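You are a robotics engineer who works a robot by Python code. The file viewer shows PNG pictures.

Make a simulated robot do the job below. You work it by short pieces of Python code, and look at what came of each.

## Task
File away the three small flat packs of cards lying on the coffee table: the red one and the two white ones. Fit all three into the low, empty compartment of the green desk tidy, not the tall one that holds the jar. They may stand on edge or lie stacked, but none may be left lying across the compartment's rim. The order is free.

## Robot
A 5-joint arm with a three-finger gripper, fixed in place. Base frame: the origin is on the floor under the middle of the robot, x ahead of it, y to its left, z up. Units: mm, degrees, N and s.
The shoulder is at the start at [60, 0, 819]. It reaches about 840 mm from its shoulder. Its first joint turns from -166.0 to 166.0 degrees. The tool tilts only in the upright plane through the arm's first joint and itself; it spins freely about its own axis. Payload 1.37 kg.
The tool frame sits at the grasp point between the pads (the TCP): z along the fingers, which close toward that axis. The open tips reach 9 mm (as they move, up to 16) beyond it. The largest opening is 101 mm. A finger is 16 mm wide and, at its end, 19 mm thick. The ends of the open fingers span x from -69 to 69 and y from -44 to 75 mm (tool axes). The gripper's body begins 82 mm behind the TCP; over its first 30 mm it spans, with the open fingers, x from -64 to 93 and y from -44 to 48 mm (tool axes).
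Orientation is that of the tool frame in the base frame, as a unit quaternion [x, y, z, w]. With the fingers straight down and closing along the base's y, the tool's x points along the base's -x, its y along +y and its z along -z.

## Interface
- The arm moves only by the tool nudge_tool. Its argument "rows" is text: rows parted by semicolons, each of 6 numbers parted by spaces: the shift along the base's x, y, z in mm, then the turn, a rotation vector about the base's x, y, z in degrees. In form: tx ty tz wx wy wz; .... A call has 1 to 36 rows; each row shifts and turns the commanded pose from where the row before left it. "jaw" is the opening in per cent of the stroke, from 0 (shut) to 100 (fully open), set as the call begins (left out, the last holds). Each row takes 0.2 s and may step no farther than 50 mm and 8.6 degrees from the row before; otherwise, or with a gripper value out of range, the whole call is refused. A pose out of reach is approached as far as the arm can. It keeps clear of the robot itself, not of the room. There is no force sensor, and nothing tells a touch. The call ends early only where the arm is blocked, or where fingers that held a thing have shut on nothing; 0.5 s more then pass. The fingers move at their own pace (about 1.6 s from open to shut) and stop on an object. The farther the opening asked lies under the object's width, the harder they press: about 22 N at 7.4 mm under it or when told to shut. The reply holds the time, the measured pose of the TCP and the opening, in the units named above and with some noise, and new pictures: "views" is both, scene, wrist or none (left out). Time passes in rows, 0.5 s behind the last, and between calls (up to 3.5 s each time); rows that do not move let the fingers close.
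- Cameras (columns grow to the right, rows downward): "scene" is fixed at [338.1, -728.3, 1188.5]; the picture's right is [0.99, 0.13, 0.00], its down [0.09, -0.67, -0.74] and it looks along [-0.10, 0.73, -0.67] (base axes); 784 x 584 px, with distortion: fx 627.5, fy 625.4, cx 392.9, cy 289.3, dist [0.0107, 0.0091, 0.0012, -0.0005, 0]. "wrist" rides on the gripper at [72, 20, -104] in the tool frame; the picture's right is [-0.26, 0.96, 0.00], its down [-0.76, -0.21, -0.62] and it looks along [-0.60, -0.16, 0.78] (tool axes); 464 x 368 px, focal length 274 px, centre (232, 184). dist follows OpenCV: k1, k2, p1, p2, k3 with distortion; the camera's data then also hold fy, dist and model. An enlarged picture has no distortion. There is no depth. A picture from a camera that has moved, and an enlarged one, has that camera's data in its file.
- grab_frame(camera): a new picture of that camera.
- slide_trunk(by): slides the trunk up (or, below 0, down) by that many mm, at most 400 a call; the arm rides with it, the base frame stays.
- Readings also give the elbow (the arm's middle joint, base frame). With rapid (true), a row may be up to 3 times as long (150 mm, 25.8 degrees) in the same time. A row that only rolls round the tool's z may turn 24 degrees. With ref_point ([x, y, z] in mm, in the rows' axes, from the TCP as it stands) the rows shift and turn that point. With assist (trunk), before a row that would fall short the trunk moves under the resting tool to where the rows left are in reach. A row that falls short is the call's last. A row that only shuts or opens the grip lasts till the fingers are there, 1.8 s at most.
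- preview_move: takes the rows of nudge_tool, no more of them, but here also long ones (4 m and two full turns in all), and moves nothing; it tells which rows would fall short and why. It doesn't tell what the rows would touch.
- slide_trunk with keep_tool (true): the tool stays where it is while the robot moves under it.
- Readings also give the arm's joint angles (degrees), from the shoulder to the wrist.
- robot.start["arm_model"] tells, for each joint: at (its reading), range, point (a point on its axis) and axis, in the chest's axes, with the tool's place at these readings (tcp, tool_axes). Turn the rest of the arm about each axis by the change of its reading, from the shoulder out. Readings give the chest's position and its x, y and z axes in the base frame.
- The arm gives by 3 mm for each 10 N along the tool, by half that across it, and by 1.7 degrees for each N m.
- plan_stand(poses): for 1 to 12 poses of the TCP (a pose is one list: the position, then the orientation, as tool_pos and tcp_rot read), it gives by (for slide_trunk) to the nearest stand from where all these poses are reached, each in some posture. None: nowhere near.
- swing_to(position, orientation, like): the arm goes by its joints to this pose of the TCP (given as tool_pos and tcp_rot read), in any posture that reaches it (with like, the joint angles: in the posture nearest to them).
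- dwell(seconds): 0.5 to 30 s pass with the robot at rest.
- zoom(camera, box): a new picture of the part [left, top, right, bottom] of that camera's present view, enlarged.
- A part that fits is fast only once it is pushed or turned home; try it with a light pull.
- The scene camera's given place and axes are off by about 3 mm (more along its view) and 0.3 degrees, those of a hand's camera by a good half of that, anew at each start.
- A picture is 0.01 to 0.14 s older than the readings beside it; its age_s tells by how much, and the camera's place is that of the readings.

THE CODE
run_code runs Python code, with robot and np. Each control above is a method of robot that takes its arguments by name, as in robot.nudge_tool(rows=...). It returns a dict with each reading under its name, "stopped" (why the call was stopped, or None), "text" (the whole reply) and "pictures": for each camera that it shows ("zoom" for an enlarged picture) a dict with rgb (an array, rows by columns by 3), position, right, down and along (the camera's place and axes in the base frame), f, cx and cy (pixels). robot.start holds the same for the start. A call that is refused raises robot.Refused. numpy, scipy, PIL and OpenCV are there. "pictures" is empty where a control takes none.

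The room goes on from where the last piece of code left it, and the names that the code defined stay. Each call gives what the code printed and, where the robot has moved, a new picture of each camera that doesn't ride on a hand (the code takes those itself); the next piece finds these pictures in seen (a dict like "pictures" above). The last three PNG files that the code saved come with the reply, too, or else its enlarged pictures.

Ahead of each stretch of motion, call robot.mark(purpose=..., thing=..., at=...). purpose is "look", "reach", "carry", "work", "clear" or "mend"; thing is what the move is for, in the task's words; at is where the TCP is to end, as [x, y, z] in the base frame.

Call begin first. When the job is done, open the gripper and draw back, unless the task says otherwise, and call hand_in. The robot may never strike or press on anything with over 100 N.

Request:
begin()

```text
The code runs in /workdir/runs/start0.
clock: 0.0
tool_pos: [421.4, 167.9, 824.2]
tcp_rot: [0.0, 1.0, -0.001, 0.0]
finger_gap: 98.3
joint angles: [-24.9, 18.8, 0.0, 93.7, 0.0, 67.6, 24.9]
elbow: [189.7, 60.9, 1127.2]
trunk travel left (down, up): [-218.0, 372.0]
chest position: [0.6, 1.7, 820.0]
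chest axes: [[1.0, -0.0002, 0.0002], [0.0002, 1.0, -0.0011], [-0.0002, 0.0011, 1.0]]
at 0 s; pictures: scene
```

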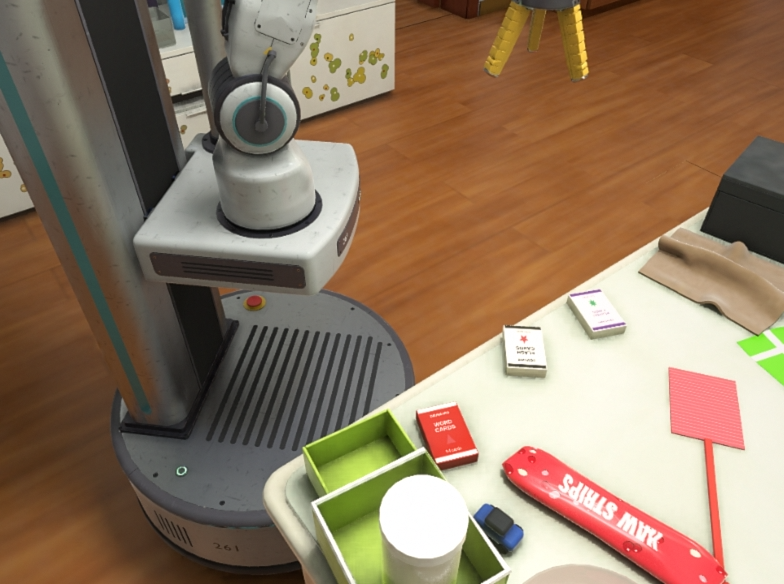

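```python
import json
from PIL import Image
for k,v in robot.start.items():
    if k!='pictures': print(k, v)
p=robot.start['pictures']['scene']
print({k:v for k,v in p.items() if k!='rgb'})
z1=robot.zoom(camera='scene',box=[280,380,520,584])
z2=robot.zoom(camera='scene',box=[480,270,650,400])
w=robot.grab_frame(camera='wrist')
Image.fromarray(z1['pictures']['zoom']['rgb']).save('z1.png')
Image.fromarray(z2['pictures']['zoom']['rgb']).save('z2.png')
Image.fromarray(w['pictures']['wrist']['rgb']).save('w.png')
print({k:v for k,v in z1['pictures']['zoom'].items() if k!='rgb'}, z1['pictures']['zoom']['rgb'].shape)
print({k:v for k,v in w['pictures']['wrist'].items() if k!='rgb'})
```

```text
stopped None
text clock: 0.0
tool_pos: [421.4, 167.9, 824.2]
tcp_rot: [0.0, 1.0, -0.001, 0.0]
finger_gap: 98.3
joint angles: [-24.9, 18.8, 0.0, 93.7, 0.0, 67.6, 24.9]
elbow: [189.7, 60.9, 1127.2]
trunk travel left (down, up): [-218.0, 372.0]
chest position: [0.6, 1.7, 820.0]
chest axes: [[1.0, -0.0002, 0.0002], [0.0002, 1.0, -0.0011], [-0.0002, 0.0011, 1.0]]
clock 0.0
tool_pos [421.4, 167.9, 824.2]
tcp_rot [0.0, 1.0, -0.001, 0.0]
finger_gap 98.3
joint angles [-24.9, 18.8, 0.0, 93.7, 0.0, 67.6, 24.9]
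elbow [189.7, 60.9, 1127.2]
trunk travel left (down, up) [-218.0, 372.0]
chest position [0.6, 1.7, 820.0]
chest axes [[1.0, -0.0002, 0.0002], [0.0002, 1.0, -0.0011], [-0.0002, 0.0011, 1.0]]
arm_model {'at': [-24.9, 18.77, 0.0, 93.67, 0.0, 67.56, 24.91], 'range': [[-164.0, 164.0], [-84.0, 118.0], [0.0, 0.0], [2.0, 147.0], [0.0, 0.0], [-115.0, 115.0], [-172.0, 172.0]], 'point': [[60.1, -0.7, -156.3], [60.2, -0.9, 0.1], [89.8, 12.7, 96.0], [188.9, 58.5, 308.6], [271.6, 96.9, 308.9], [421.7, 166.6, 240.6], [421.7, 166.7, 170.6]], 'axis': [[-0.0002, 0.0011, -1.0], [-0.4211, 0.907, 0.0011], [0.0, 0.0, 0.0], [-0.4211, 0.907, 0.0011], [0.0, 0.0, 0.0], [-0.4211, 0.907, 0.0011], [-0.0002, 0.0011, -1.0]], 'slides': [False, False, False, False, False, False, False], 'tcp': [421.6, 166.9, 5.7], 'tool_axes': [[-1.0, 0.0002, 0.0002], [0.0002, 1.0, 0.0011], [-0.0002, 0.0011, -1.0]]}
{'position': array([ 338.1, -728.3, 1188.5]), 'right': array([0.9912, 0.1326, 0.    ]), 'down': array([ 0.0894, -0.6685, -0.7383]), 'along': array([-0.0979,  0.7318, -0.6744]), 'f': 627.5, 'cx': 392.9, 'cy': 289.3, 'fy': 625.4, 'dist': array([ 0.0107,  0.0091,  0.0012, -0.0005,  0.    ]), 'model': 'radial', 'age_s': 0.112}
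{'position': array([ 338.1, -728.3, 1188.5]), 'right': array([0.9912, 0.1326, 0.    ]), 'down': array([ 0.0894, -0.6685, -0.7383]), 'along': array([-0.0979,  0.7318, -0.6744]), 'f': 1803.0, 'cx': 371.5, 'cy': -261.1, 'age_s': 0.112} (585, 784, 3)
{'position': array([348.6, 187.9, 928.3]), 'right': array([ 0.2649,  0.9643, -0.0013]), 'down': array([ 0.7566, -0.207 ,  0.6203]), 'along': array([ 0.5979, -0.1653, -0.7843]), 'f': 273.7, 'cx': 232.0, 'cy': 184.0, 'age_s': 0.018}
at 0 s; pictures: z1.png, z2.png, w.png
```

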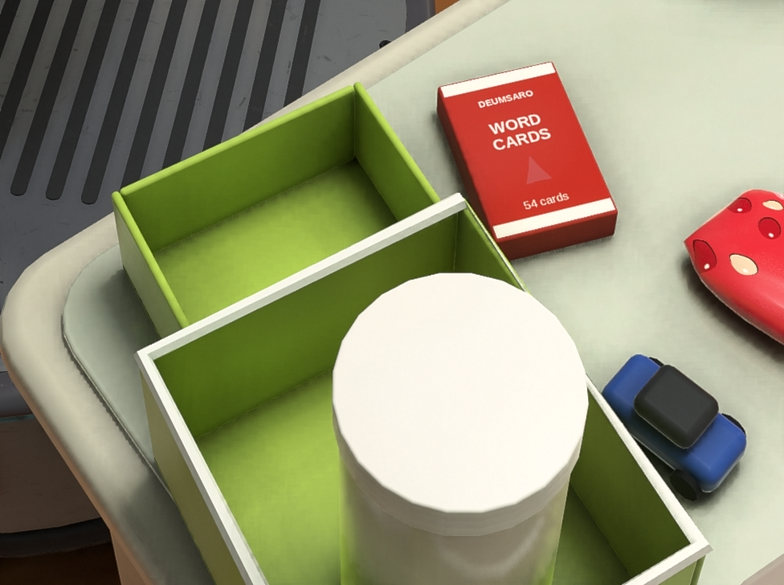

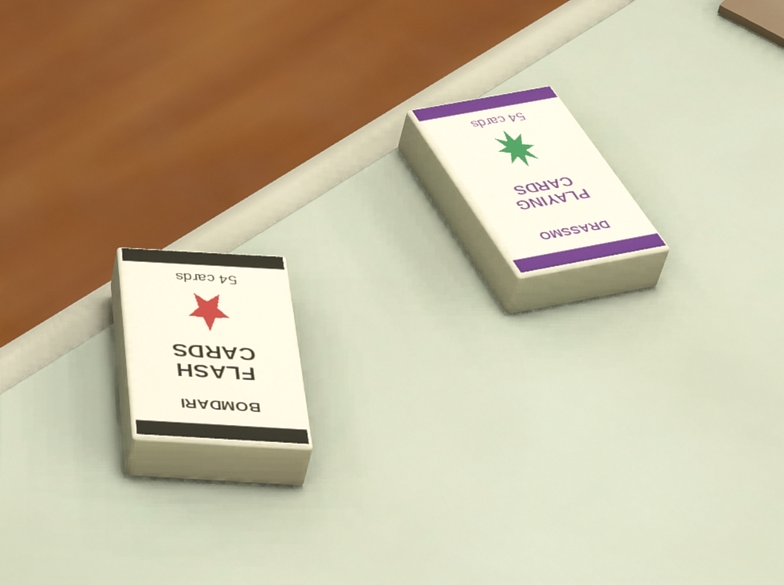

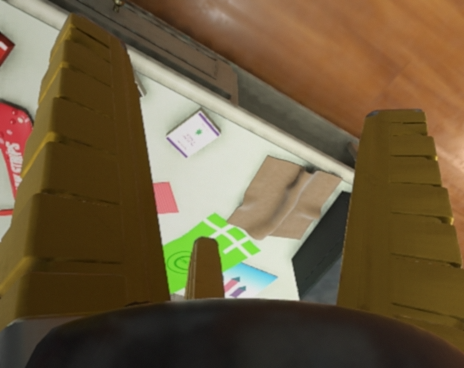

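```python
def Z(cam,box,name=None):
    z=robot.zoom(camera=cam,box=box)['pictures']['zoom']
    if name: Image.fromarray(z['rgb']).save(name)
    return z
zw1=Z('wrist',[150,95,240,170],'a.png')
zp=Z('scene',[540,270,660,360],'b.png')
zw2=Z('wrist',[0,0,120,100],'c.png')
for z in (zw1,zp,zw2): print({k:v for k,v in z.items() if k!='rgb'}, z['rgb'].shape)
```

```text
{'position': array([348.6, 187.9, 928.3]), 'right': array([ 0.2649,  0.9643, -0.0013]), 'down': array([ 0.7566, -0.207 ,  0.6203]), 'along': array([ 0.5979, -0.1653, -0.7843]), 'f': 1343.1, 'cx': 413.5, 'cy': 436.7, 'age_s': 0.018} (368, 464, 3)
{'position': array([ 338.1, -728.3, 1188.5]), 'right': array([0.9912, 0.1326, 0.    ]), 'down': array([ 0.0894, -0.6685, -0.7383]), 'along': array([-0.0979,  0.7318, -0.6744]), 'f': 4061.5, 'cx': -946.8, 'cy': 126.1, 'age_s': 0.112} (585, 784, 3)
{'position': array([348.6, 187.9, 928.3]), 'right': array([ 0.2649,  0.9643, -0.0013]), 'down': array([ 0.7566, -0.207 ,  0.6203]), 'along': array([ 0.5979, -0.1653, -0.7843]), 'f': 1007.3, 'cx': 853.8, 'cy': 677.1, 'age_s': 0.018} (368, 464, 3)
at 0 s; pictures: a.png, b.png, c.png
```

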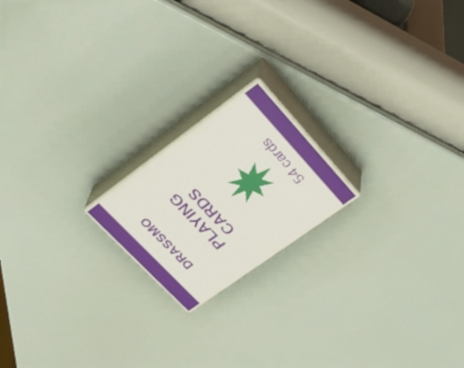

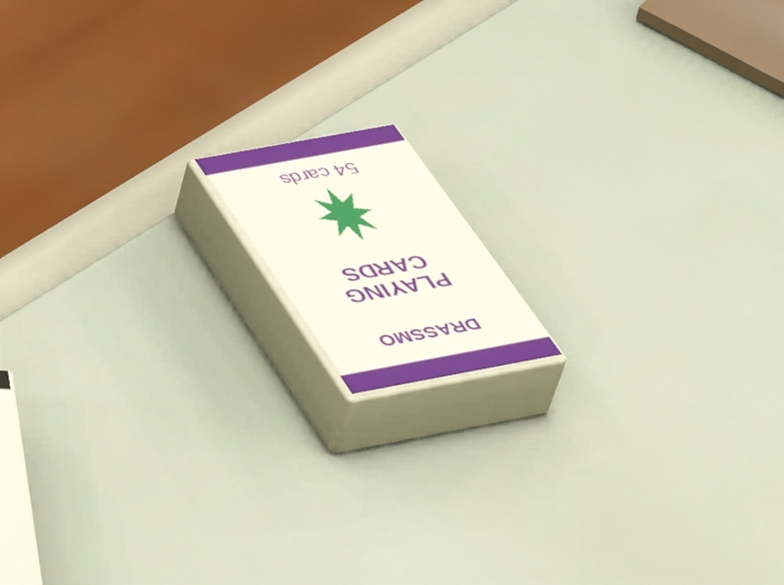

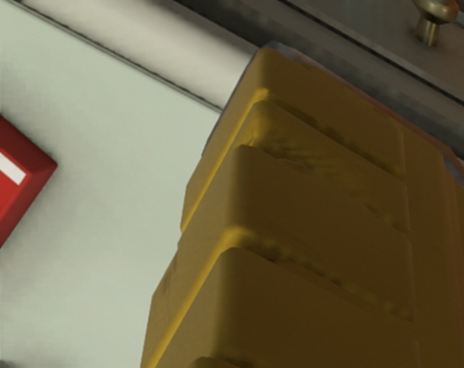

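```python
np.set_printoptions(precision=1,suppress=True)
def ray(c,uv):
    d=c['along']+c['right']*(uv[0]-c['cx'])/c['f']+c['down']*(uv[1]-c['cy'])/c.get('fy',c['f'])
    return np.array(c['position'],float),d/np.linalg.norm(d)
def onz(c,uv,z):
    o,d=ray(c,uv); return o+d*(z-o[2])/d[2]
def tri(*obs):
    A=np.zeros((3,3));b=np.zeros(3)
    rs=[ray(c,uv) for c,uv in obs]
    for o,d in rs:
        M=np.eye(3)-np.outer(d,d);A+=M;b+=M@o
    p=np.linalg.solve(A,b)
    return p,[round(float(np.linalg.norm(np.cross(p-o,d))),1) for o,d in rs]
def proj(c,p):
    v=np.array(p,float)-c['position'];z=v@c['along']
    return np.array([c['cx']+c['f']*(v@c['right'])/z,c['cy']+c.get('fy',c['f'])*(v@c['down'])/z])
for a,b in [((251,182),(345,213)),((256,83),(195,160)),((356,194),(394,125)),((189,310),(561,354)),((87,210),(352,393))]:
    print(tri((zw1,a),(zp,b)))
```

```text
(array([565.6,  64. , 468. ]), [1.3, 1.3])
(array([528.7,  79.2, 468.1]), [1.5, 1.5])
(array([581.8, 100.9, 467. ]), [1.6, 1.6])
(array([613.9,  19.9, 467.4]), [1.3, 1.3])
(array([560.6,  -1.2, 467.9]), [1.6, 1.6])
at 0 s; pictures: none, as the robot has not moved
```

```python
def vert(c,top,uvb):
    # height of the point under top that lies on ray uvb
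    o,d=ray(c,uvb); t=((top[:2]-o[:2])@d[:2])/(d[:2]@d[:2]); p=o+t*d; return p
P=[onz(zp,u,468) for u in [(190,159),(395,123),(566,357),(349,402)]]
print(np.array(P),[np.linalg.norm(P[i]-P[(i+1)%4]) for i in range(4)])
print(vert(zp,P[3],(335,454)),vert(zp,P[2],(547,413)),vert(zp,P[0],(175,211)))
zk=Z('scene',[470,305,590,395],'a.png')
zr=Z('scene',[390,390,510,480],'b.png')
zt=Z('scene',[290,400,450,520],'c.png')
```

```text
[[529.   80.2 468. ]
 [583.5 101.6 468. ]
 [616.1  19.2 468. ]
 [561.3  -3.7 468. ]] [np.float64(58.531384960184894), np.float64(88.60552279945762), np.float64(59.38693031138675), np.float64(89.8933731476709)]
[561.7  -3.8 449.6] [616.3  19.1 448. ] [528.6  80.3 449.1]
at 0 s; pictures: a.png, b.png, c.png
```

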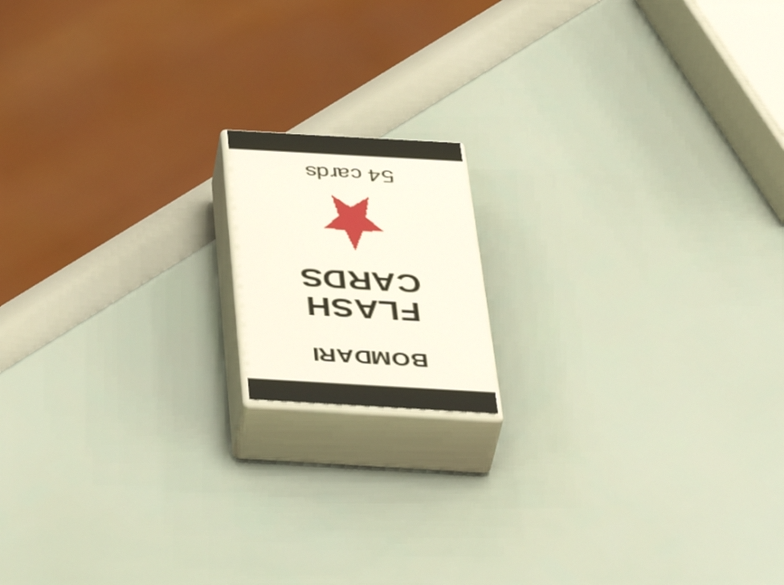

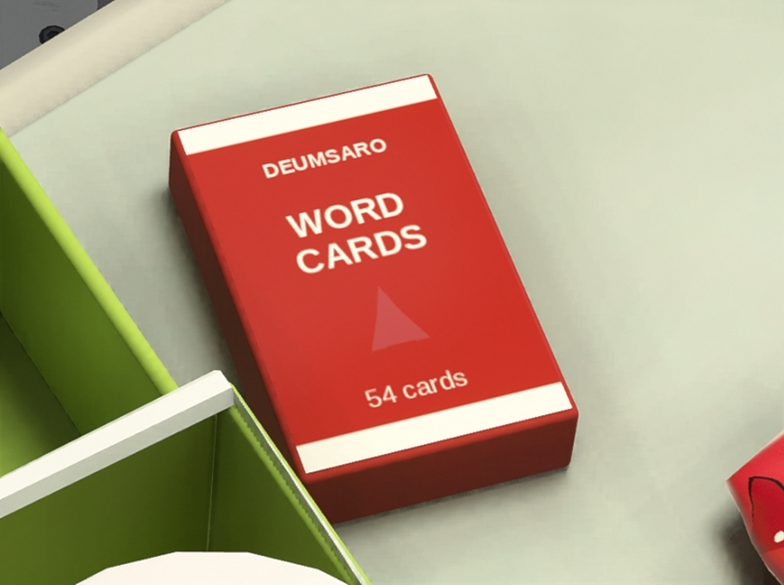

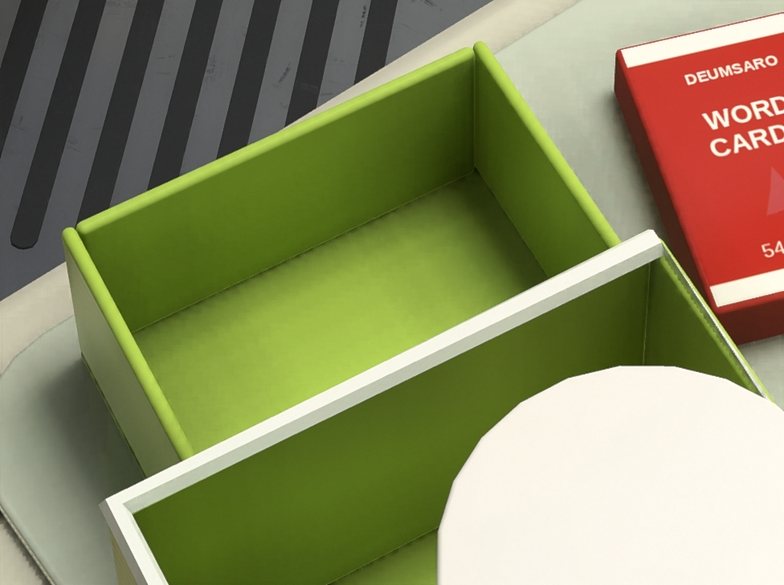

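```python
def quad(c,uvs,z):
    P=np.array([onz(c,u,z) for u in uvs]); n=len(P)
    print(P)
    for i in range(n):
        d=P[(i+1)%n]-P[i]; print('  len %.1f ang %.1f'%(np.linalg.norm(d),np.degrees(np.arctan2(d[1],d[0]))))
    print('centre',P.mean(0)); return P
PP=quad(zp,[(190,159),(395,123),(566,357),(349,402)],468)
PK=quad(zk,[(221,129),(464,142),(502,419),(243,404)],468)
print(vert(zk,PK[3],(235,459)),vert(zk,PK[2],(488,474)))
PR=quad(zr,[(172,131),(432,73),(578,412),(301,481)],468)
print(vert(zr,PR[2],(569,466)),vert(zr,PR[0],(168,190)))
b=onz(zt,(82,357),449);print('outer bottom',b, vert(zt,b,(64,232)))
b=onz(zt,(475,170),452);print('inner bottom',b, vert(zt,b,(475,50)))
za=Z('scene',[290,430,350,500],'a.png')
zb=Z('scene',[370,400,450,480],'b.png')
zc=Z('scene',[290,440,520,584],'c.png')
```

```text
[[529.   80.2 468. ]
 [583.5 101.6 468. ]
 [616.1  19.2 468. ]
 [561.3  -3.7 468. ]]
  len 58.5 ang 21.4
  len 88.6 ang -68.4
  len 59.4 ang -157.4
  len 89.9 ang 111.0
centre [572.4  49.3 468. ]
[[420.5  -6.9 468. ]
 [479.9  -3.4 468. ]
 [485.  -92.4 468. ]
 [425.8 -95.7 468. ]]
  len 59.5 ang 3.3
  len 89.1 ang -86.7
  len 59.3 ang -176.7
  len 89.0 ang 93.5
centre [452.8 -49.6 468. ]
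[426.4 -95.8 448.5] [485.  -92.4 448.3]
[[ 299.3 -192.3  468. ]
 [ 354.1 -169.3  468. ]
 [ 388.6 -251.   468. ]
 [ 334.  -274.4  468. ]]
  len 59.5 ang 22.8
  len 88.8 ang -67.1
  len 59.4 ang -156.8
  len 89.2 ang 112.9
centre [ 344.  -221.8  468. ]
[ 388.6 -251.   448.1] [ 298.9 -192.3  446.6]
outer bottom [ 165.4 -298.9  449. ] [ 166.2 -298.5  508.3]
inner bottom [ 262.9 -227.4  452. ] [ 263.3 -227.4  508.1]
at 0 s; pictures: a.png, b.png, c.png
```

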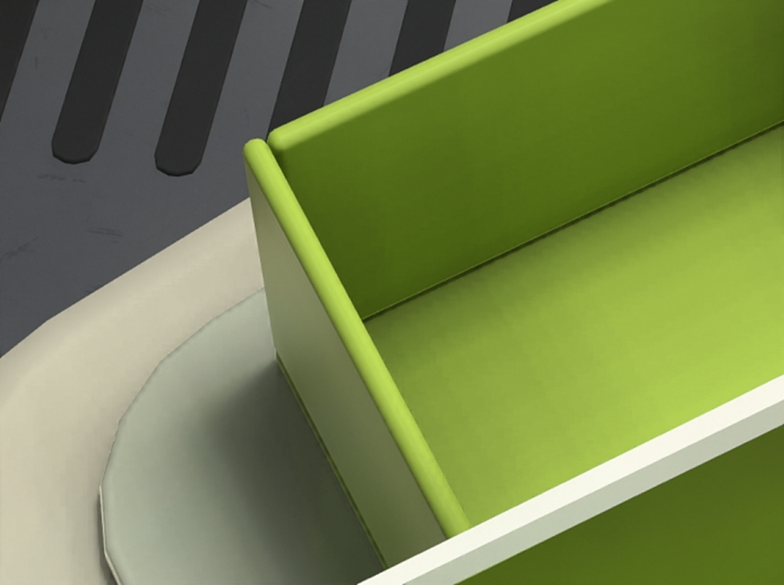

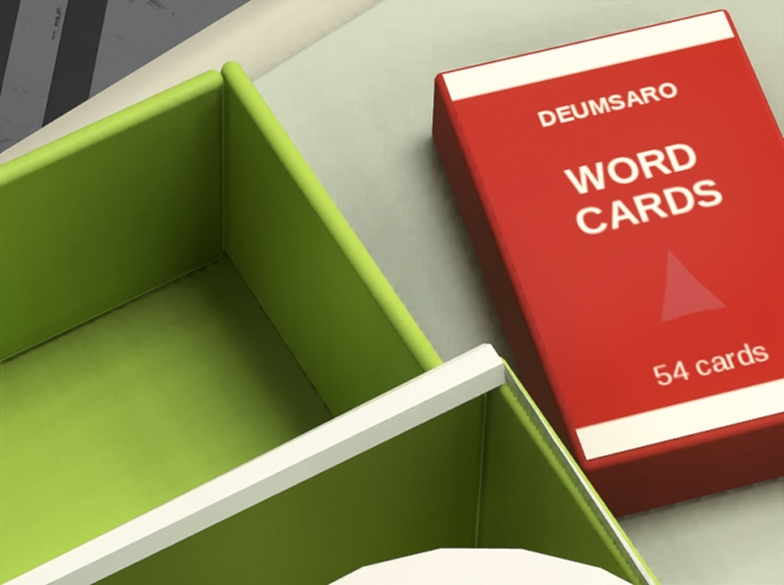

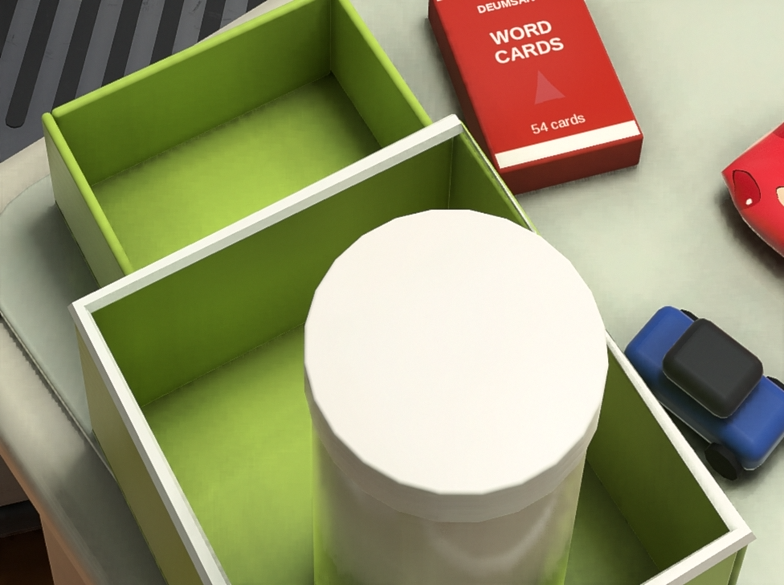

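```python
b=onz(za,(277,361),448.5);print('outer bottom',b, vert(za,b,(245,143)))
print('floor plate top',vert(za,b,(276,351)))
b2=onz(za,(383,571),448.5); d=b2-b; print(b2,np.degrees(np.arctan2(d[1],d[0])))
for zr_ in (508,):
    quad(zt,[(186,449),(70,231),(481,44),(614,241)],zr_)
print('floor line');quad(za,[(364,320),(784,122)],452.5)
quad(zb,[(0,360),(225,254),(332,415)],452.5)
for zz in (520,540,550,560,570):
    print(zz);quad(zc,[(205,584),(71,303),(455,114),(755,536)],zz)
```

```text
outer bottom [ 165.2 -298.6  448.5] [ 165.9 -298.3  508.9]
floor plate top [ 165.3 -298.5  451.4]
[ 189.7 -331.7  448.5] -53.50471518539024
[[ 210.1 -354.3  508. ]
 [ 167.6 -297.8  508. ]
 [ 264.6 -225.1  508. ]
 [ 307.1 -282.2  508. ]]
  len 70.7 ang 127.0
  len 121.3 ang 36.8
  len 71.2 ang -53.3
  len 120.9 ang -143.4
centre [ 237.3 -289.9  508. ]
floor line
[[ 178.1 -291.9  452.5]
 [ 238.1 -247.   452.5]]
  len 75.0 ang 36.8
  len 75.0 ang -143.2
centre [ 208.1 -269.4  452.5]
[[ 224.9 -256.3  452.5]
 [ 263.1 -227.7  452.5]
 [ 287.5 -259.7  452.5]]
  len 47.7 ang 36.8
  len 40.3 ang -52.7
  len 62.7 ang 176.8
centre [ 258.5 -247.9  452.5]
520
[[ 257.6 -461.5  520. ]
 [ 195.9 -376.2  520. ]
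 [ 317.1 -285.3  520. ]
 [ 424.1 -424.5  520. ]]
  len 105.2 ang 125.9
  len 151.5 ang 36.9
  len 175.6 ang -52.5
  len 170.5 ang -167.5
centre [ 298.7 -386.9  520. ]
540
[[ 260.  -469.5  540. ]
 [ 200.2 -386.7  540. ]
 [ 317.7 -298.5  540. ]
 [ 421.5 -433.6  540. ]]
  len 102.1 ang 125.9
  len 147.0 ang 36.9
  len 170.4 ang -52.5
  len 165.4 ang -167.5
centre [ 299.8 -397.1  540. ]
550
[[ 261.2 -473.5  550. ]
 [ 202.3 -392.   550. ]
 [ 318.  -305.1  550. ]
 [ 420.2 -438.1  550. ]]
  len 100.5 ang 125.9
  len 144.7 ang 36.9
  len 167.7 ang -52.5
  len 162.9 ang -167.5
centre [ 300.4 -402.2  550. ]
560
[[ 262.4 -477.5  560. ]
 [ 204.4 -397.3  560. ]
 [ 318.3 -311.8  560. ]
 [ 418.9 -442.7  560. ]]
  len 98.9 ang 125.9
  len 142.4 ang 36.9
  len 165.1 ang -52.5
  len 160.3 ang -167.5
centre [ 301.  -407.3  560. ]
570
[[ 263.6 -481.4  570. ]
 [ 206.5 -402.5  570. ]
 [ 318.6 -318.4  570. ]
 [ 417.6 -447.2  570. ]]
  len 97.4 ang 125.9
  len 140.2 ang 36.9
  len 162.5 ang -52.5
  len 157.8 ang -167.5
centre [ 301.6 -412.4  570. ]
at 0 s; pictures: none, as the robot has not moved
```

```python
th=np.radians(36.8); U=np.array([np.cos(th),np.sin(th),0]); V=np.array([np.sin(th),-np.cos(th),0])
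O=np.array([216.1,-261.45,0])  # middle of low front wall (centre line)
def T(p): p=np.array(p)-O; return np.array([p@U,p@V,p[2]])
def W(u,v,z): return O+U*u+V*v+np.array([0,0,z])
def onv(c,uv,v):
    o,d=ray(c,uv); return o+d*(v-(o-O)@V)/(d@V)
def onu(c,uv,u):
    o,d=ray(c,uv); return o+d*(u-(o-O)@U)/(d@U)
for uv in [(145,405),(300,328),(590,465),(655,563)]: print(uv,T(onz(zc,uv,451.5)))
for uv in [(93,432),(150,530),(180,584)]: print(uv,T(onz(zc,uv,448.5)))
print('low floor',T(onz(zb,(225,254),451.5)),T(onz(za,(364,320),451.5)), T(onz(za,(277,361),448.5)))
zd=Z('scene',[300,485,380,565],'a.png')
ze=Z('scene',[430,500,530,584],'b.png')
zf=Z('scene',[395,430,455,485],'c.png')
```

```text
(145, 405) [-67.8  91.4 451.5]
(300, 328) [ -5.3  92.5 451.5]
(590, 465) [ 59.1 187.4 451.5]
(655, 563) [ 59.4 226.3 451.5]
(93, 432) [-87.7  90.  448.5]
(150, 530) [-84.9 131.5 448.5]
(180, 584) [-83.8 152.9 448.5]
low floor [ 58.2   0.5 451.5] [-48.5   1.  451.5] [-63.   -0.8 448.5]
at 0 s; pictures: a.png, b.png, c.png
```

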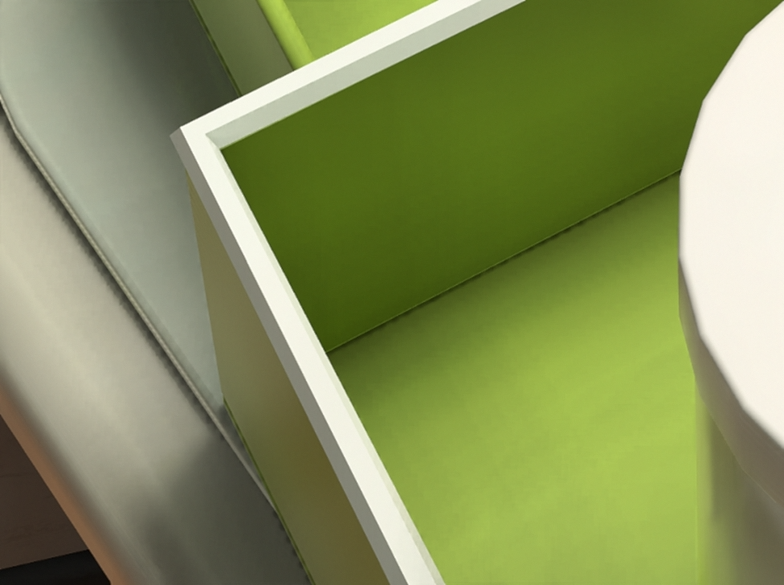

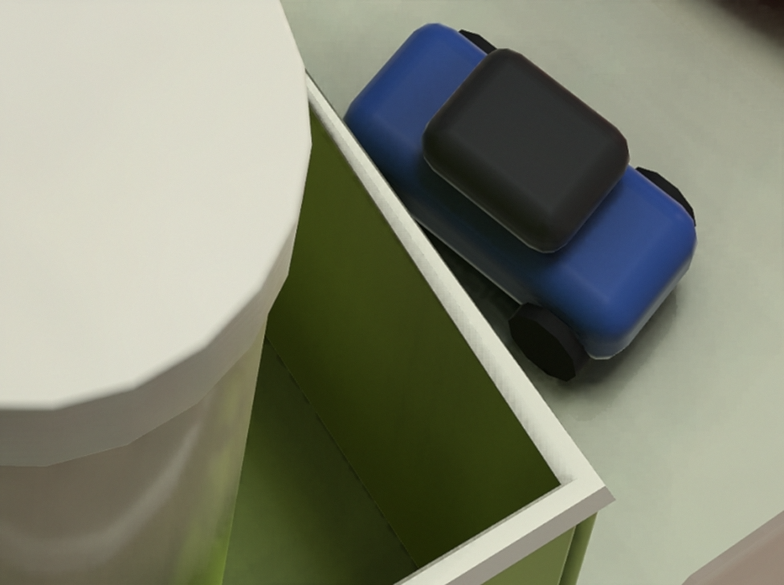

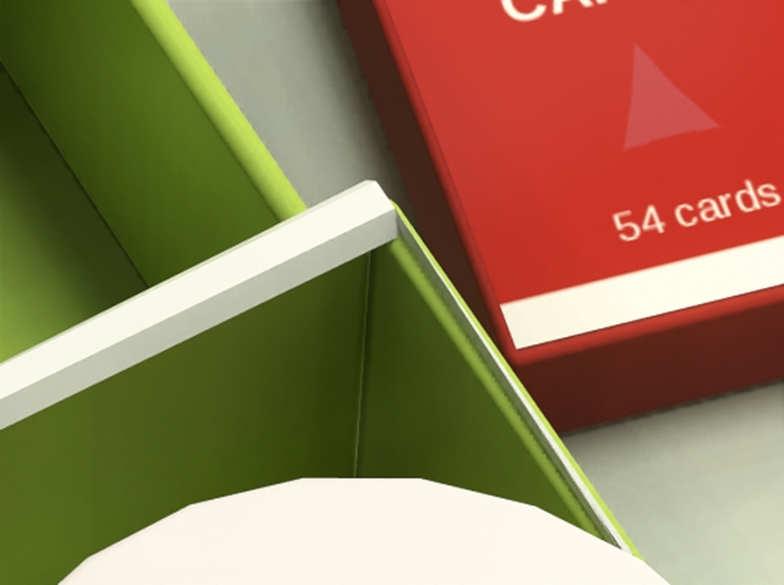

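```python
print(T(onz(zd,(328,352),451.5)),T(onz(zd,(680,171),451.5)),T(onz(zd,(224,405),448.5)),T(onz(zd,(308,580),448.5)))
print('rim',T(onv(zd,(207,133),92.5)),T(onv(zf,(395,209),92.5)),T(onv(zf,(372,250),92)), T(onv(zd,(181,127),87)))
for uv in [(604,486),(561,484)]: print(T(onz(ze,uv,530)))
# jar lid
for zz in (580,600,620,640,660):
    pts=np.array([T(onz(zc,uv,zz)) for uv in [(305,360),(607,362),(455,210),(460,493)]])
    print(zz,pts.mean(0),np.linalg.norm(pts[0]-pts[1]))
print([T(p) for p in PR])
zg=Z('scene',[460,0,620,110],'a.png')
Image.fromarray(w['pictures']['wrist']['rgb']).resize((928,736),Image.LANCZOS).save('b.png')
```

```text
[-69.4  91.5 451.5] [ -2.9  91.6 451.5] [-87.9  90.  448.5] [-88.  123.2 448.5]
rim [-84.   92.5 537.7] [ 60.6  92.5 535.7] [ 58.2  92.  528.7] [-86.3  87.  532.9]
[ 64.8 256.4 530. ]
[ 59.3 253.  530. ]
580 [  1.3 184.3 580. ] 90.7154334050796
600 [ -4.7 192.9 600. ] 87.73382507623555
620 [-10.7 201.5 620. ] 84.7522167473915
640 [-16.7 210.2 640. ] 81.7706084185475
660 [-22.8 218.8 660. ] 78.78900008970348
[array([108. ,  -5.6, 468. ]), array([165.7,   8.9, 468. ]), array([144.4,  95. , 468. ]), array([ 86.6,  81. , 468. ])]
at 0 s; pictures: a.png, b.png
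```

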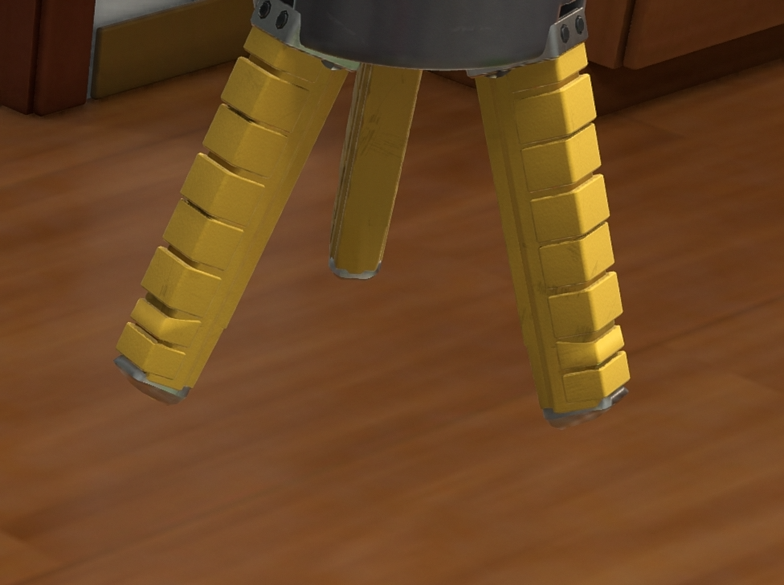

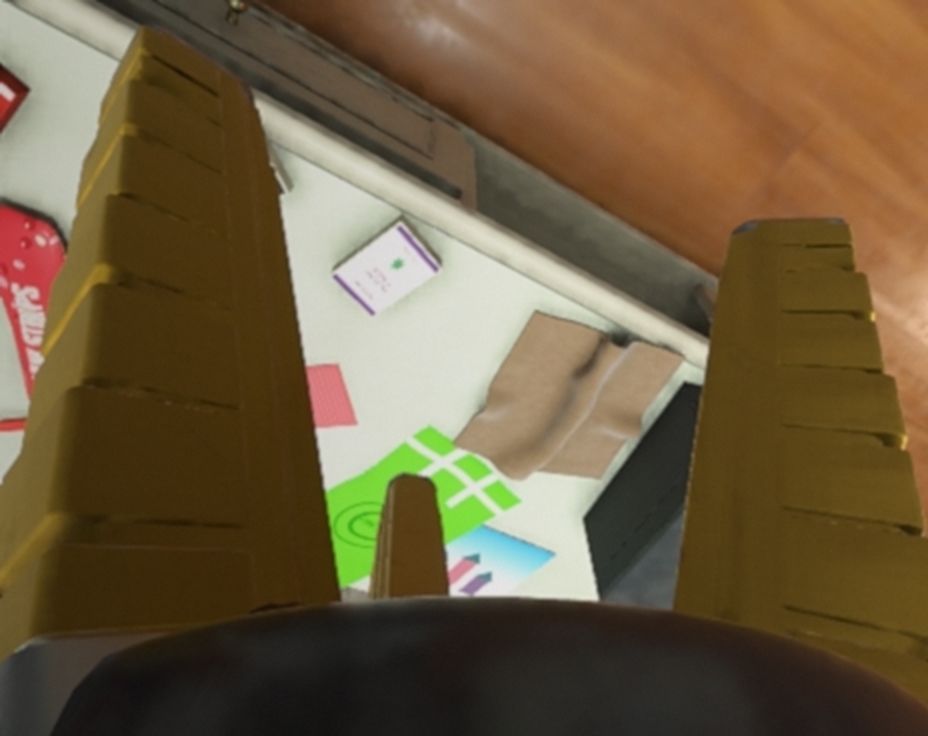

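```python
zg1=Z('scene',[475,10,605,100],'a.png')
zw3=Z('wrist',[330,80,464,200],'b.png')
zw4=Z('wrist',[160,225,250,305],'c.png')
from scipy.spatial.transform import Rotation as Rot
def pose(r): return np.array(r['tool_pos'],float),Rot.from_quat(r['tcp_rot']).as_matrix()
p0,R0=pose(robot.start)
for nm,pt in [('f1 inner',(0,56,9)),('f1 inner l',(8,56,9)),('f1 inner r',(-8,56,9)),('f1 outer',(0,75,3)),('f2 inner',(48.5,-28,9)),('f3 inner',(-48.5,-28,9)),('f2 outer',(69,-30.6,3)),('f3 outer',(-69,-30.6,3))]:
    P_=p0+R0@np.array(pt); print(nm,proj(zg1,P_),proj(zw3,P_),proj(zw4,P_))
```

```text
f1 inner [345.9 286.8] [112.  168.8] [ 895.5 -413.7]
f1 inner l [313.2 285.1] [111.6 121.1] [ 894.8 -485.2]
f1 inner r [378.6 288.5] [112.5 213. ] [ 896.2 -347.4]
f1 outer [347.2 233.4] [265.5 157.3] [1125.7 -431.1]
f2 inner [146. 417.] [-547.5    3.2] [ -93.8 -662.2]
f3 inner [570.  440.5] [-317.1  475.7] [251.8  46.6]
f2 outer [ 59.8 391.6] [-670.4 -151.8] [-278.1 -894.7]
f3 outer [667.2 425. ] [-300.1  562.4] [277.3 176.6]
at 0 s; pictures: a.png, b.png, c.png
```

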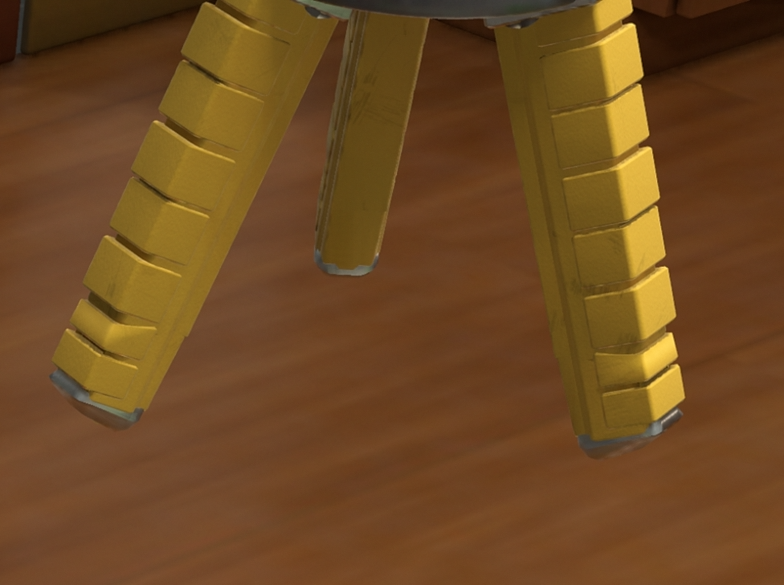

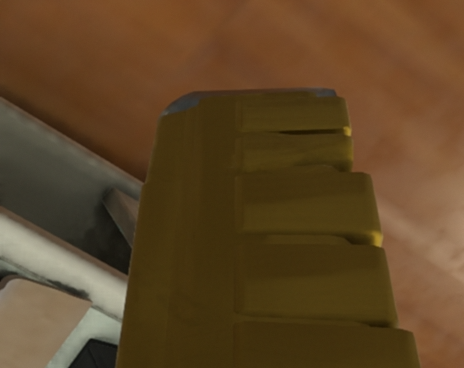

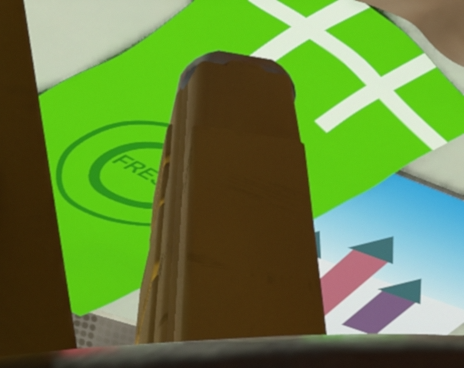

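```python
def toolplane(c,uv,p,R,n,dist):
    o,d=ray(c,uv); o=R.T@(o-p); d=R.T@d; n=np.array(n,float); return o+d*(dist-o@n)/(d@n)
for uv in [(162,113),(146,182),(118,365),(195,92),(335,90),(347,98),(372,174),(415,332)]:
    print(uv,toolplane(zw3,uv,p0,R0,(1,0,0),8))
wp=w['pictures']['wrist']
for uv in [(337,303),(464,290)]: print(uv,toolplane(wp,uv,p0,R0,(1,0,0),8))
def Rtool(yaw,tilt=0,az=0):
    # yaw: direction of tool y (single finger); tilt>0: fingers point back toward the robot
    a=np.radians(yaw); y=np.array([np.cos(a),np.sin(a),0]); z=np.array([0,0,-1.]); x=np.cross(y,z)
    R=np.c_[x,y,z]; b=np.radians(az)
    return Rot.from_rotvec(np.radians(tilt)*np.array([-np.sin(b),np.cos(b),0])).as_matrix()@R
def q(R): return list(Rot.from_matrix(R).as_quat())
poses=[[559,44,465]+q(Rtool(21.7)),[438,-50,465]+q(Rtool(3.3)),[357,-216,465]+q(Rtool(-157.2)),list(W(0,20,525))+q(Rtool(-53.2)),list(W(0,20,580))+q(Rtool(-53.2))]
print(robot.plan_stand(poses=[[float(x) for x in p_] for p_ in poses])['text'])
print(robot.preview_move(rows='138 -124 -300 0 0 -68; 0 0 -60 0 0 0; 0 0 100 0 0 0; -331 -321 0 0 0 -75; 0 0 -40 0 0 0')['text'])
```

```text
(162, 113) [ 8.  62.6  7.9]
(146, 182) [ 8.  54.7 -8.3]
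(118, 365) [  8.   40.8 -39.7]
(195, 92) [ 8.  68.5 11.6]
(335, 90) [ 8.  83.1  3.2]
(347, 98) [ 8.  83.2  0.5]
(372, 174) [  8.   76.9 -17. ]
(415, 332) [  8.   66.8 -42.8]
(337, 303) [  8.   27.1 -71.7]
(464, 290) [  8.   53.1 -72.5]
by: -100.0
every row is in reach
at 0 s; pictures: scene
```

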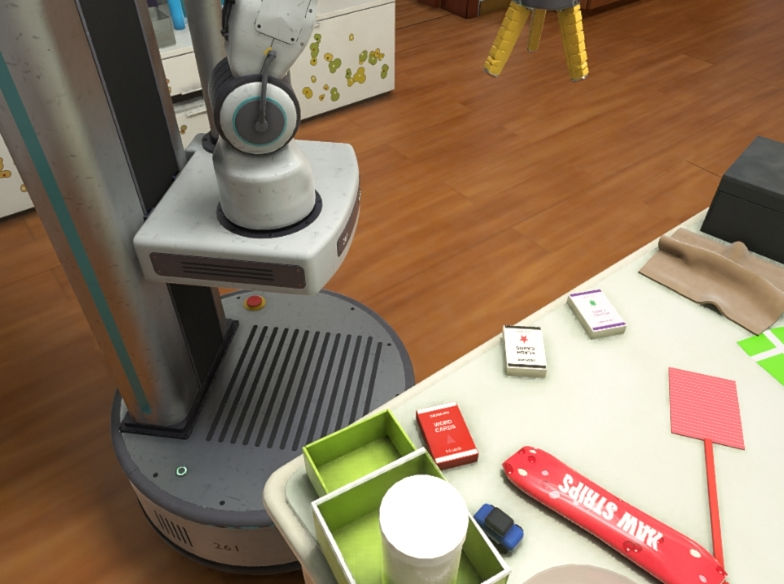

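```python
def tl(P,p=None,R=None):
    p=p0 if p is None else p; R=R0 if R is None else R
    return R.T@(np.array(P)-p)
def fr(t,ang):
    a=np.radians(ang); return np.array([t[0]*np.cos(a)+t[1]*np.sin(a),-t[0]*np.sin(a)+t[1]*np.cos(a),t[2]])
for nm,ang,obs in [('f3 inner',-150,((zg1,(578,437)),(zw4,(181,88)))),('f2 outer',-30,((zg1,(52,366)),(zw2,(263,50)))),('f1 inner',90,((zg1,(318,262)),(zw3,(162,114))))]:
    P_,e=tri(*obs); t=tl(P_); print(nm,t,fr(t,ang),e)
# scene only, on nominal side planes
for uv in [(578,437),(662,420),(500,30),(610,38)]:
    t=toolplane(zg1,uv,p0,R0,(0.5,-0.866,0),8); print('f3',uv,fr(t,-150))
for uv in [(143,408),(78,384),(334,20),(240,25)]:
    t=toolplane(zg1,uv,p0,R0,(-0.5,-0.866,0),8); print('f2',uv,fr(t,-30))
for p_ in poses: print(robot.plan_stand(poses=[[float(x) for x in p_]])['text'])
Z('wrist',[0,0,200,330],'a.png');
```

```text
f3 inner [-48.6 -37.5   4. ] [60.9  8.2  4. ] [0.1, 0.1]
f2 outer [ 73.3 -31.8  -3.5] [79.4  9.1 -3.5] [1.9, 1.9]
f1 inner [ 7.9 62.2  6.1] [62.2 -7.9  6.1] [0.9, 0.9]
f3 (578, 437) [60.9  8.   4. ]
f3 (662, 420) [79.5  8.  -4.9]
f3 (500, 30) [ 25.4   8.  -78.1]
f3 (610, 38) [ 50.6   8.  -81.6]
f2 (143, 408) [62.1 -8.   2.6]
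f2 (78, 384) [80.1 -8.  -6. ]
f2 (334, 20) [ 25.1  -8.  -78.6]
f2 (240, 25) [ 49.   -8.  -80.5]
by: -100.0
by: 0.0
by: 0.0
by: 0.0
by: 0.0
at 0 s; pictures: scene, a.png
```

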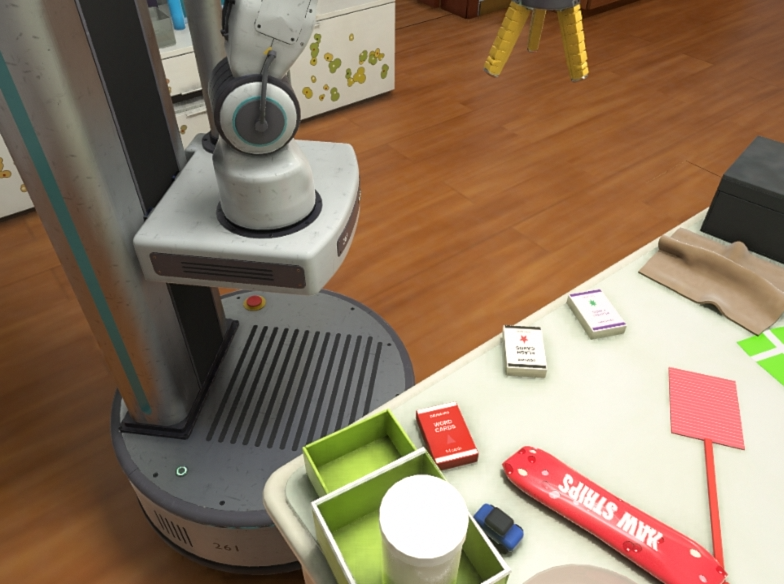

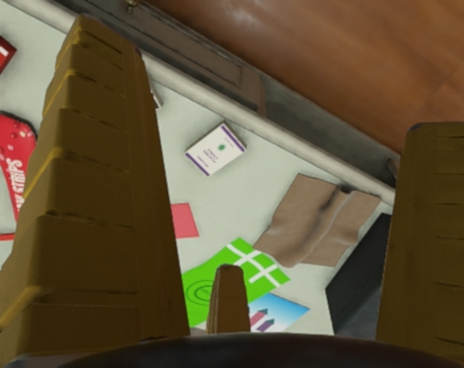

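```python
import cv2
cmd={'p':p0.copy(),'yaw':90.0}
def bez(P,n=400):
    from scipy.special import comb
    P=np.array(P,float);k=len(P)-1;t=np.linspace(0,1,n)[:,None]
    return sum(comb(k,i)*t**i*(1-t)**(k-i)*P[i] for i in range(k+1))
def plan(curve,yaw0,yaw1,vmax=42,wmax=8.0,span=(0,1),nmin=3):
    s=np.r_[0,np.cumsum(np.linalg.norm(np.diff(curve,axis=0),axis=1))];L=s[-1]
    for n in range(nmin,37):
        t=np.linspace(0,1,n+1);e=0.5-0.5*np.cos(np.pi*t)
        pts=np.c_[[np.interp(e*L,s,curve[:,i]) for i in range(3)]].T
        tt=np.clip((t-span[0])/(span[1]-span[0]),0,1);yw=yaw0+(yaw1-yaw0)*(0.5-0.5*np.cos(np.pi*tt))
        d=np.diff(pts,axis=0);dy=np.diff(yw)
        if np.linalg.norm(d,axis=1).max()<=vmax and abs(dy).max()<=wmax: break
    rows='; '.join('%.2f %.2f %.2f 0 0 %.3f'%(*a,b) for a,b in zip(d,dy))
    return rows,pts,yw
def go(ctrl,yaw=None,jaw=None,curve=None,**kw):
    yaw=cmd['yaw'] if yaw is None else yaw
    cv=bez([cmd['p']]+list(ctrl)) if curve is None else curve
    rows,pts,yw=plan(cv,cmd['yaw'],yaw,**kw)
    pv=robot.preview_move(rows=rows)['text']
    assert 'every row is in reach' in pv,pv
    a=dict(rows=rows,views='both')
    if jaw is not None:a['jaw']=jaw
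    r=robot.nudge_tool(**a)
    cmd['p']=pts[-1].copy();cmd['yaw']=yaw
    print(len(pts)-1,'rows; cmd',cmd,'stopped',r['stopped']);print(r['text'])
    return r
def ydir(yaw): a=np.radians(yaw); return np.array([np.cos(a),np.sin(a),0])
cP=np.array([571.5,49.6,468.]); g=cP-15.5*ydir(21.7)
pre=g+[0,0,62]
robot.mark(purpose='reach',thing='white pack of cards (purple stripes)',at=[float(x) for x in g])
r1=go([pre+[0,0,130],pre],yaw=21.7,jaw=90)
w1=r1['pictures']['wrist']
Image.fromarray(w1['rgb']).resize((928,736),Image.LANCZOS).save('a.png')
zs1=Z('scene',[510,200,700,360],'b.png')
```

```text
14 rows; cmd {'p': array([557.1,  43.9, 530. ]), 'yaw': 21.7} stopped None
clock: 3.3
tool_pos: [558.2, 42.6, 531.6]
tcp_rot: [0.56, 0.828, 0.001, 0.002]
finger_gap: 89.0
joint angles: [-4.8, 60.5, 0.0, 82.3, 0.0, 37.1, 73.0]
elbow: [368.5, 28.3, 955.1]
joints allow a turn about the tool's z of: [90.0, -240.0]
trunk travel left (down, up): [-218.0, 372.0]
chest position: [1.1, 1.5, 820.0]
chest axes: [[1.0, 0.0, -0.0004], [0.0, 1.0, -0.0008], [0.0004, 0.0008, 1.0]]
at 3 s; pictures: scene, a.png, b.png
```

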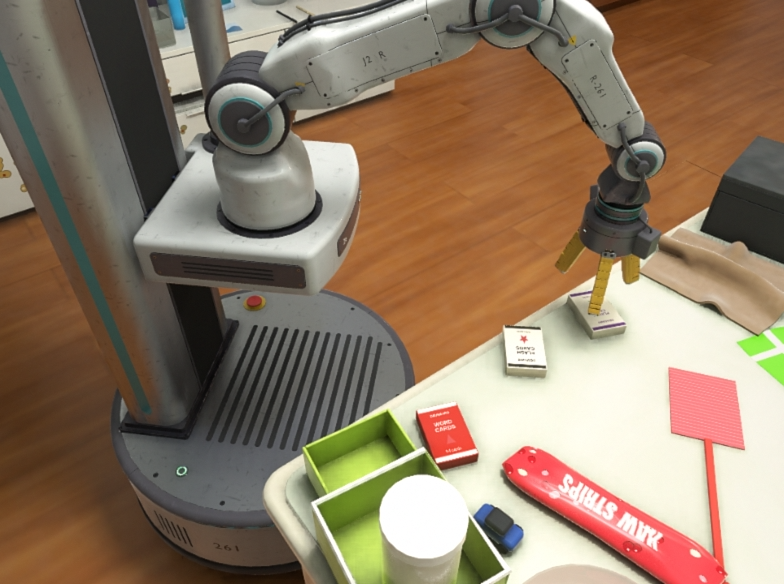

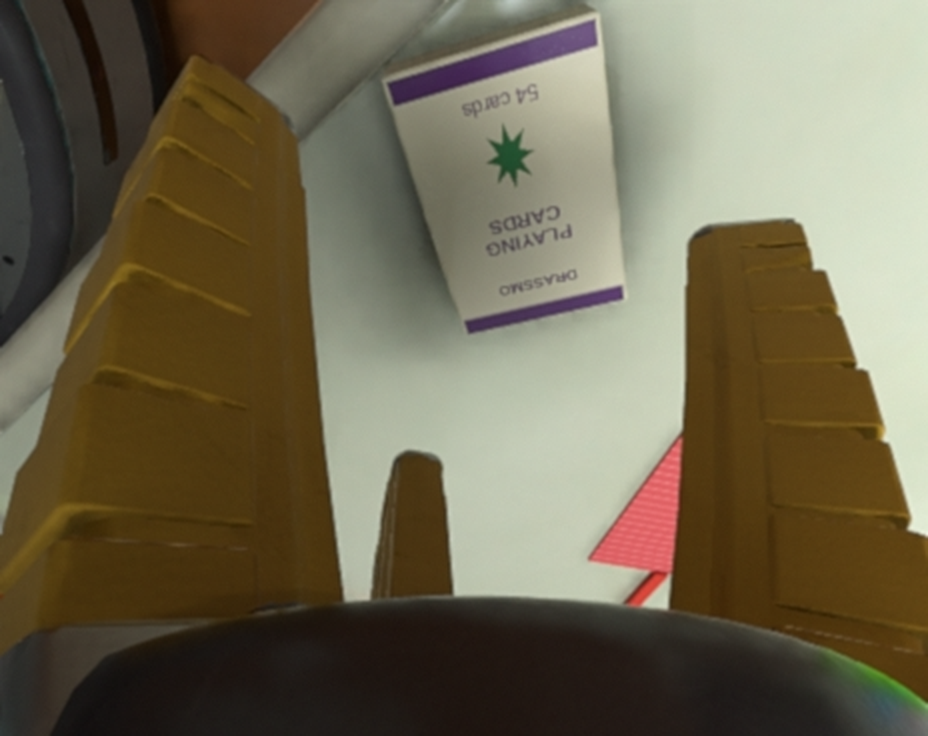

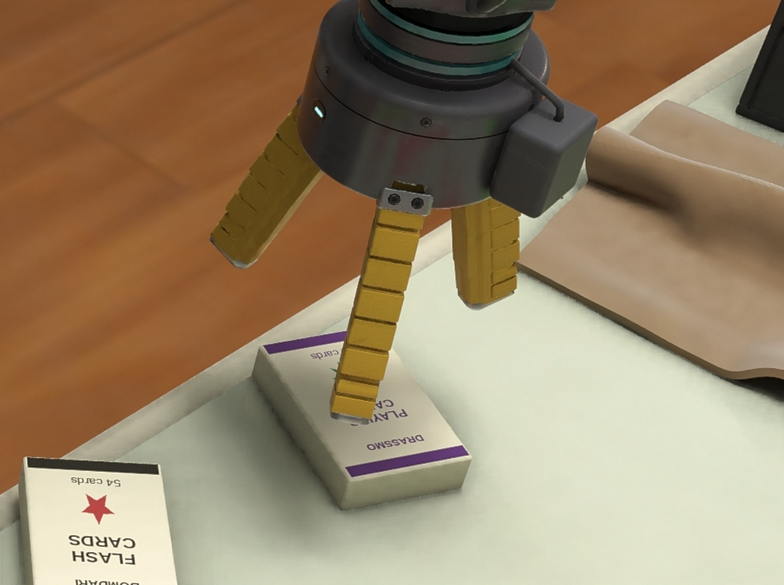

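```python
gf=robot.grab_frame(camera='wrist'); print(gf.keys(), gf['text'])
w1b=gf['pictures']['wrist']
print(w1['position'],w1b['position'],w1['along'],w1b['along'])
zA=Z('wrist',[140,0,360,175],'a.png'); zB=Z('wrist',[315,80,449,200],'b.png')
Image.fromarray(zA['rgb']).resize((928,736),Image.LANCZOS).save('a.png')
zC=Z('scene',[550,235,660,325],'c.png')
print(zA['position'],zB['position'])
```

```text
dict_keys(['stopped', 'text', 'taken', 'pictures']) taken
[549.3 116.2 635.2] [549.3 116.2 635.2] [ 0.1 -0.6 -0.8] [ 0.1 -0.6 -0.8]
[549.3 116.2 635.2] [549.3 116.2 635.2]
at 3 s; pictures: b.png, a.png, c.png
```

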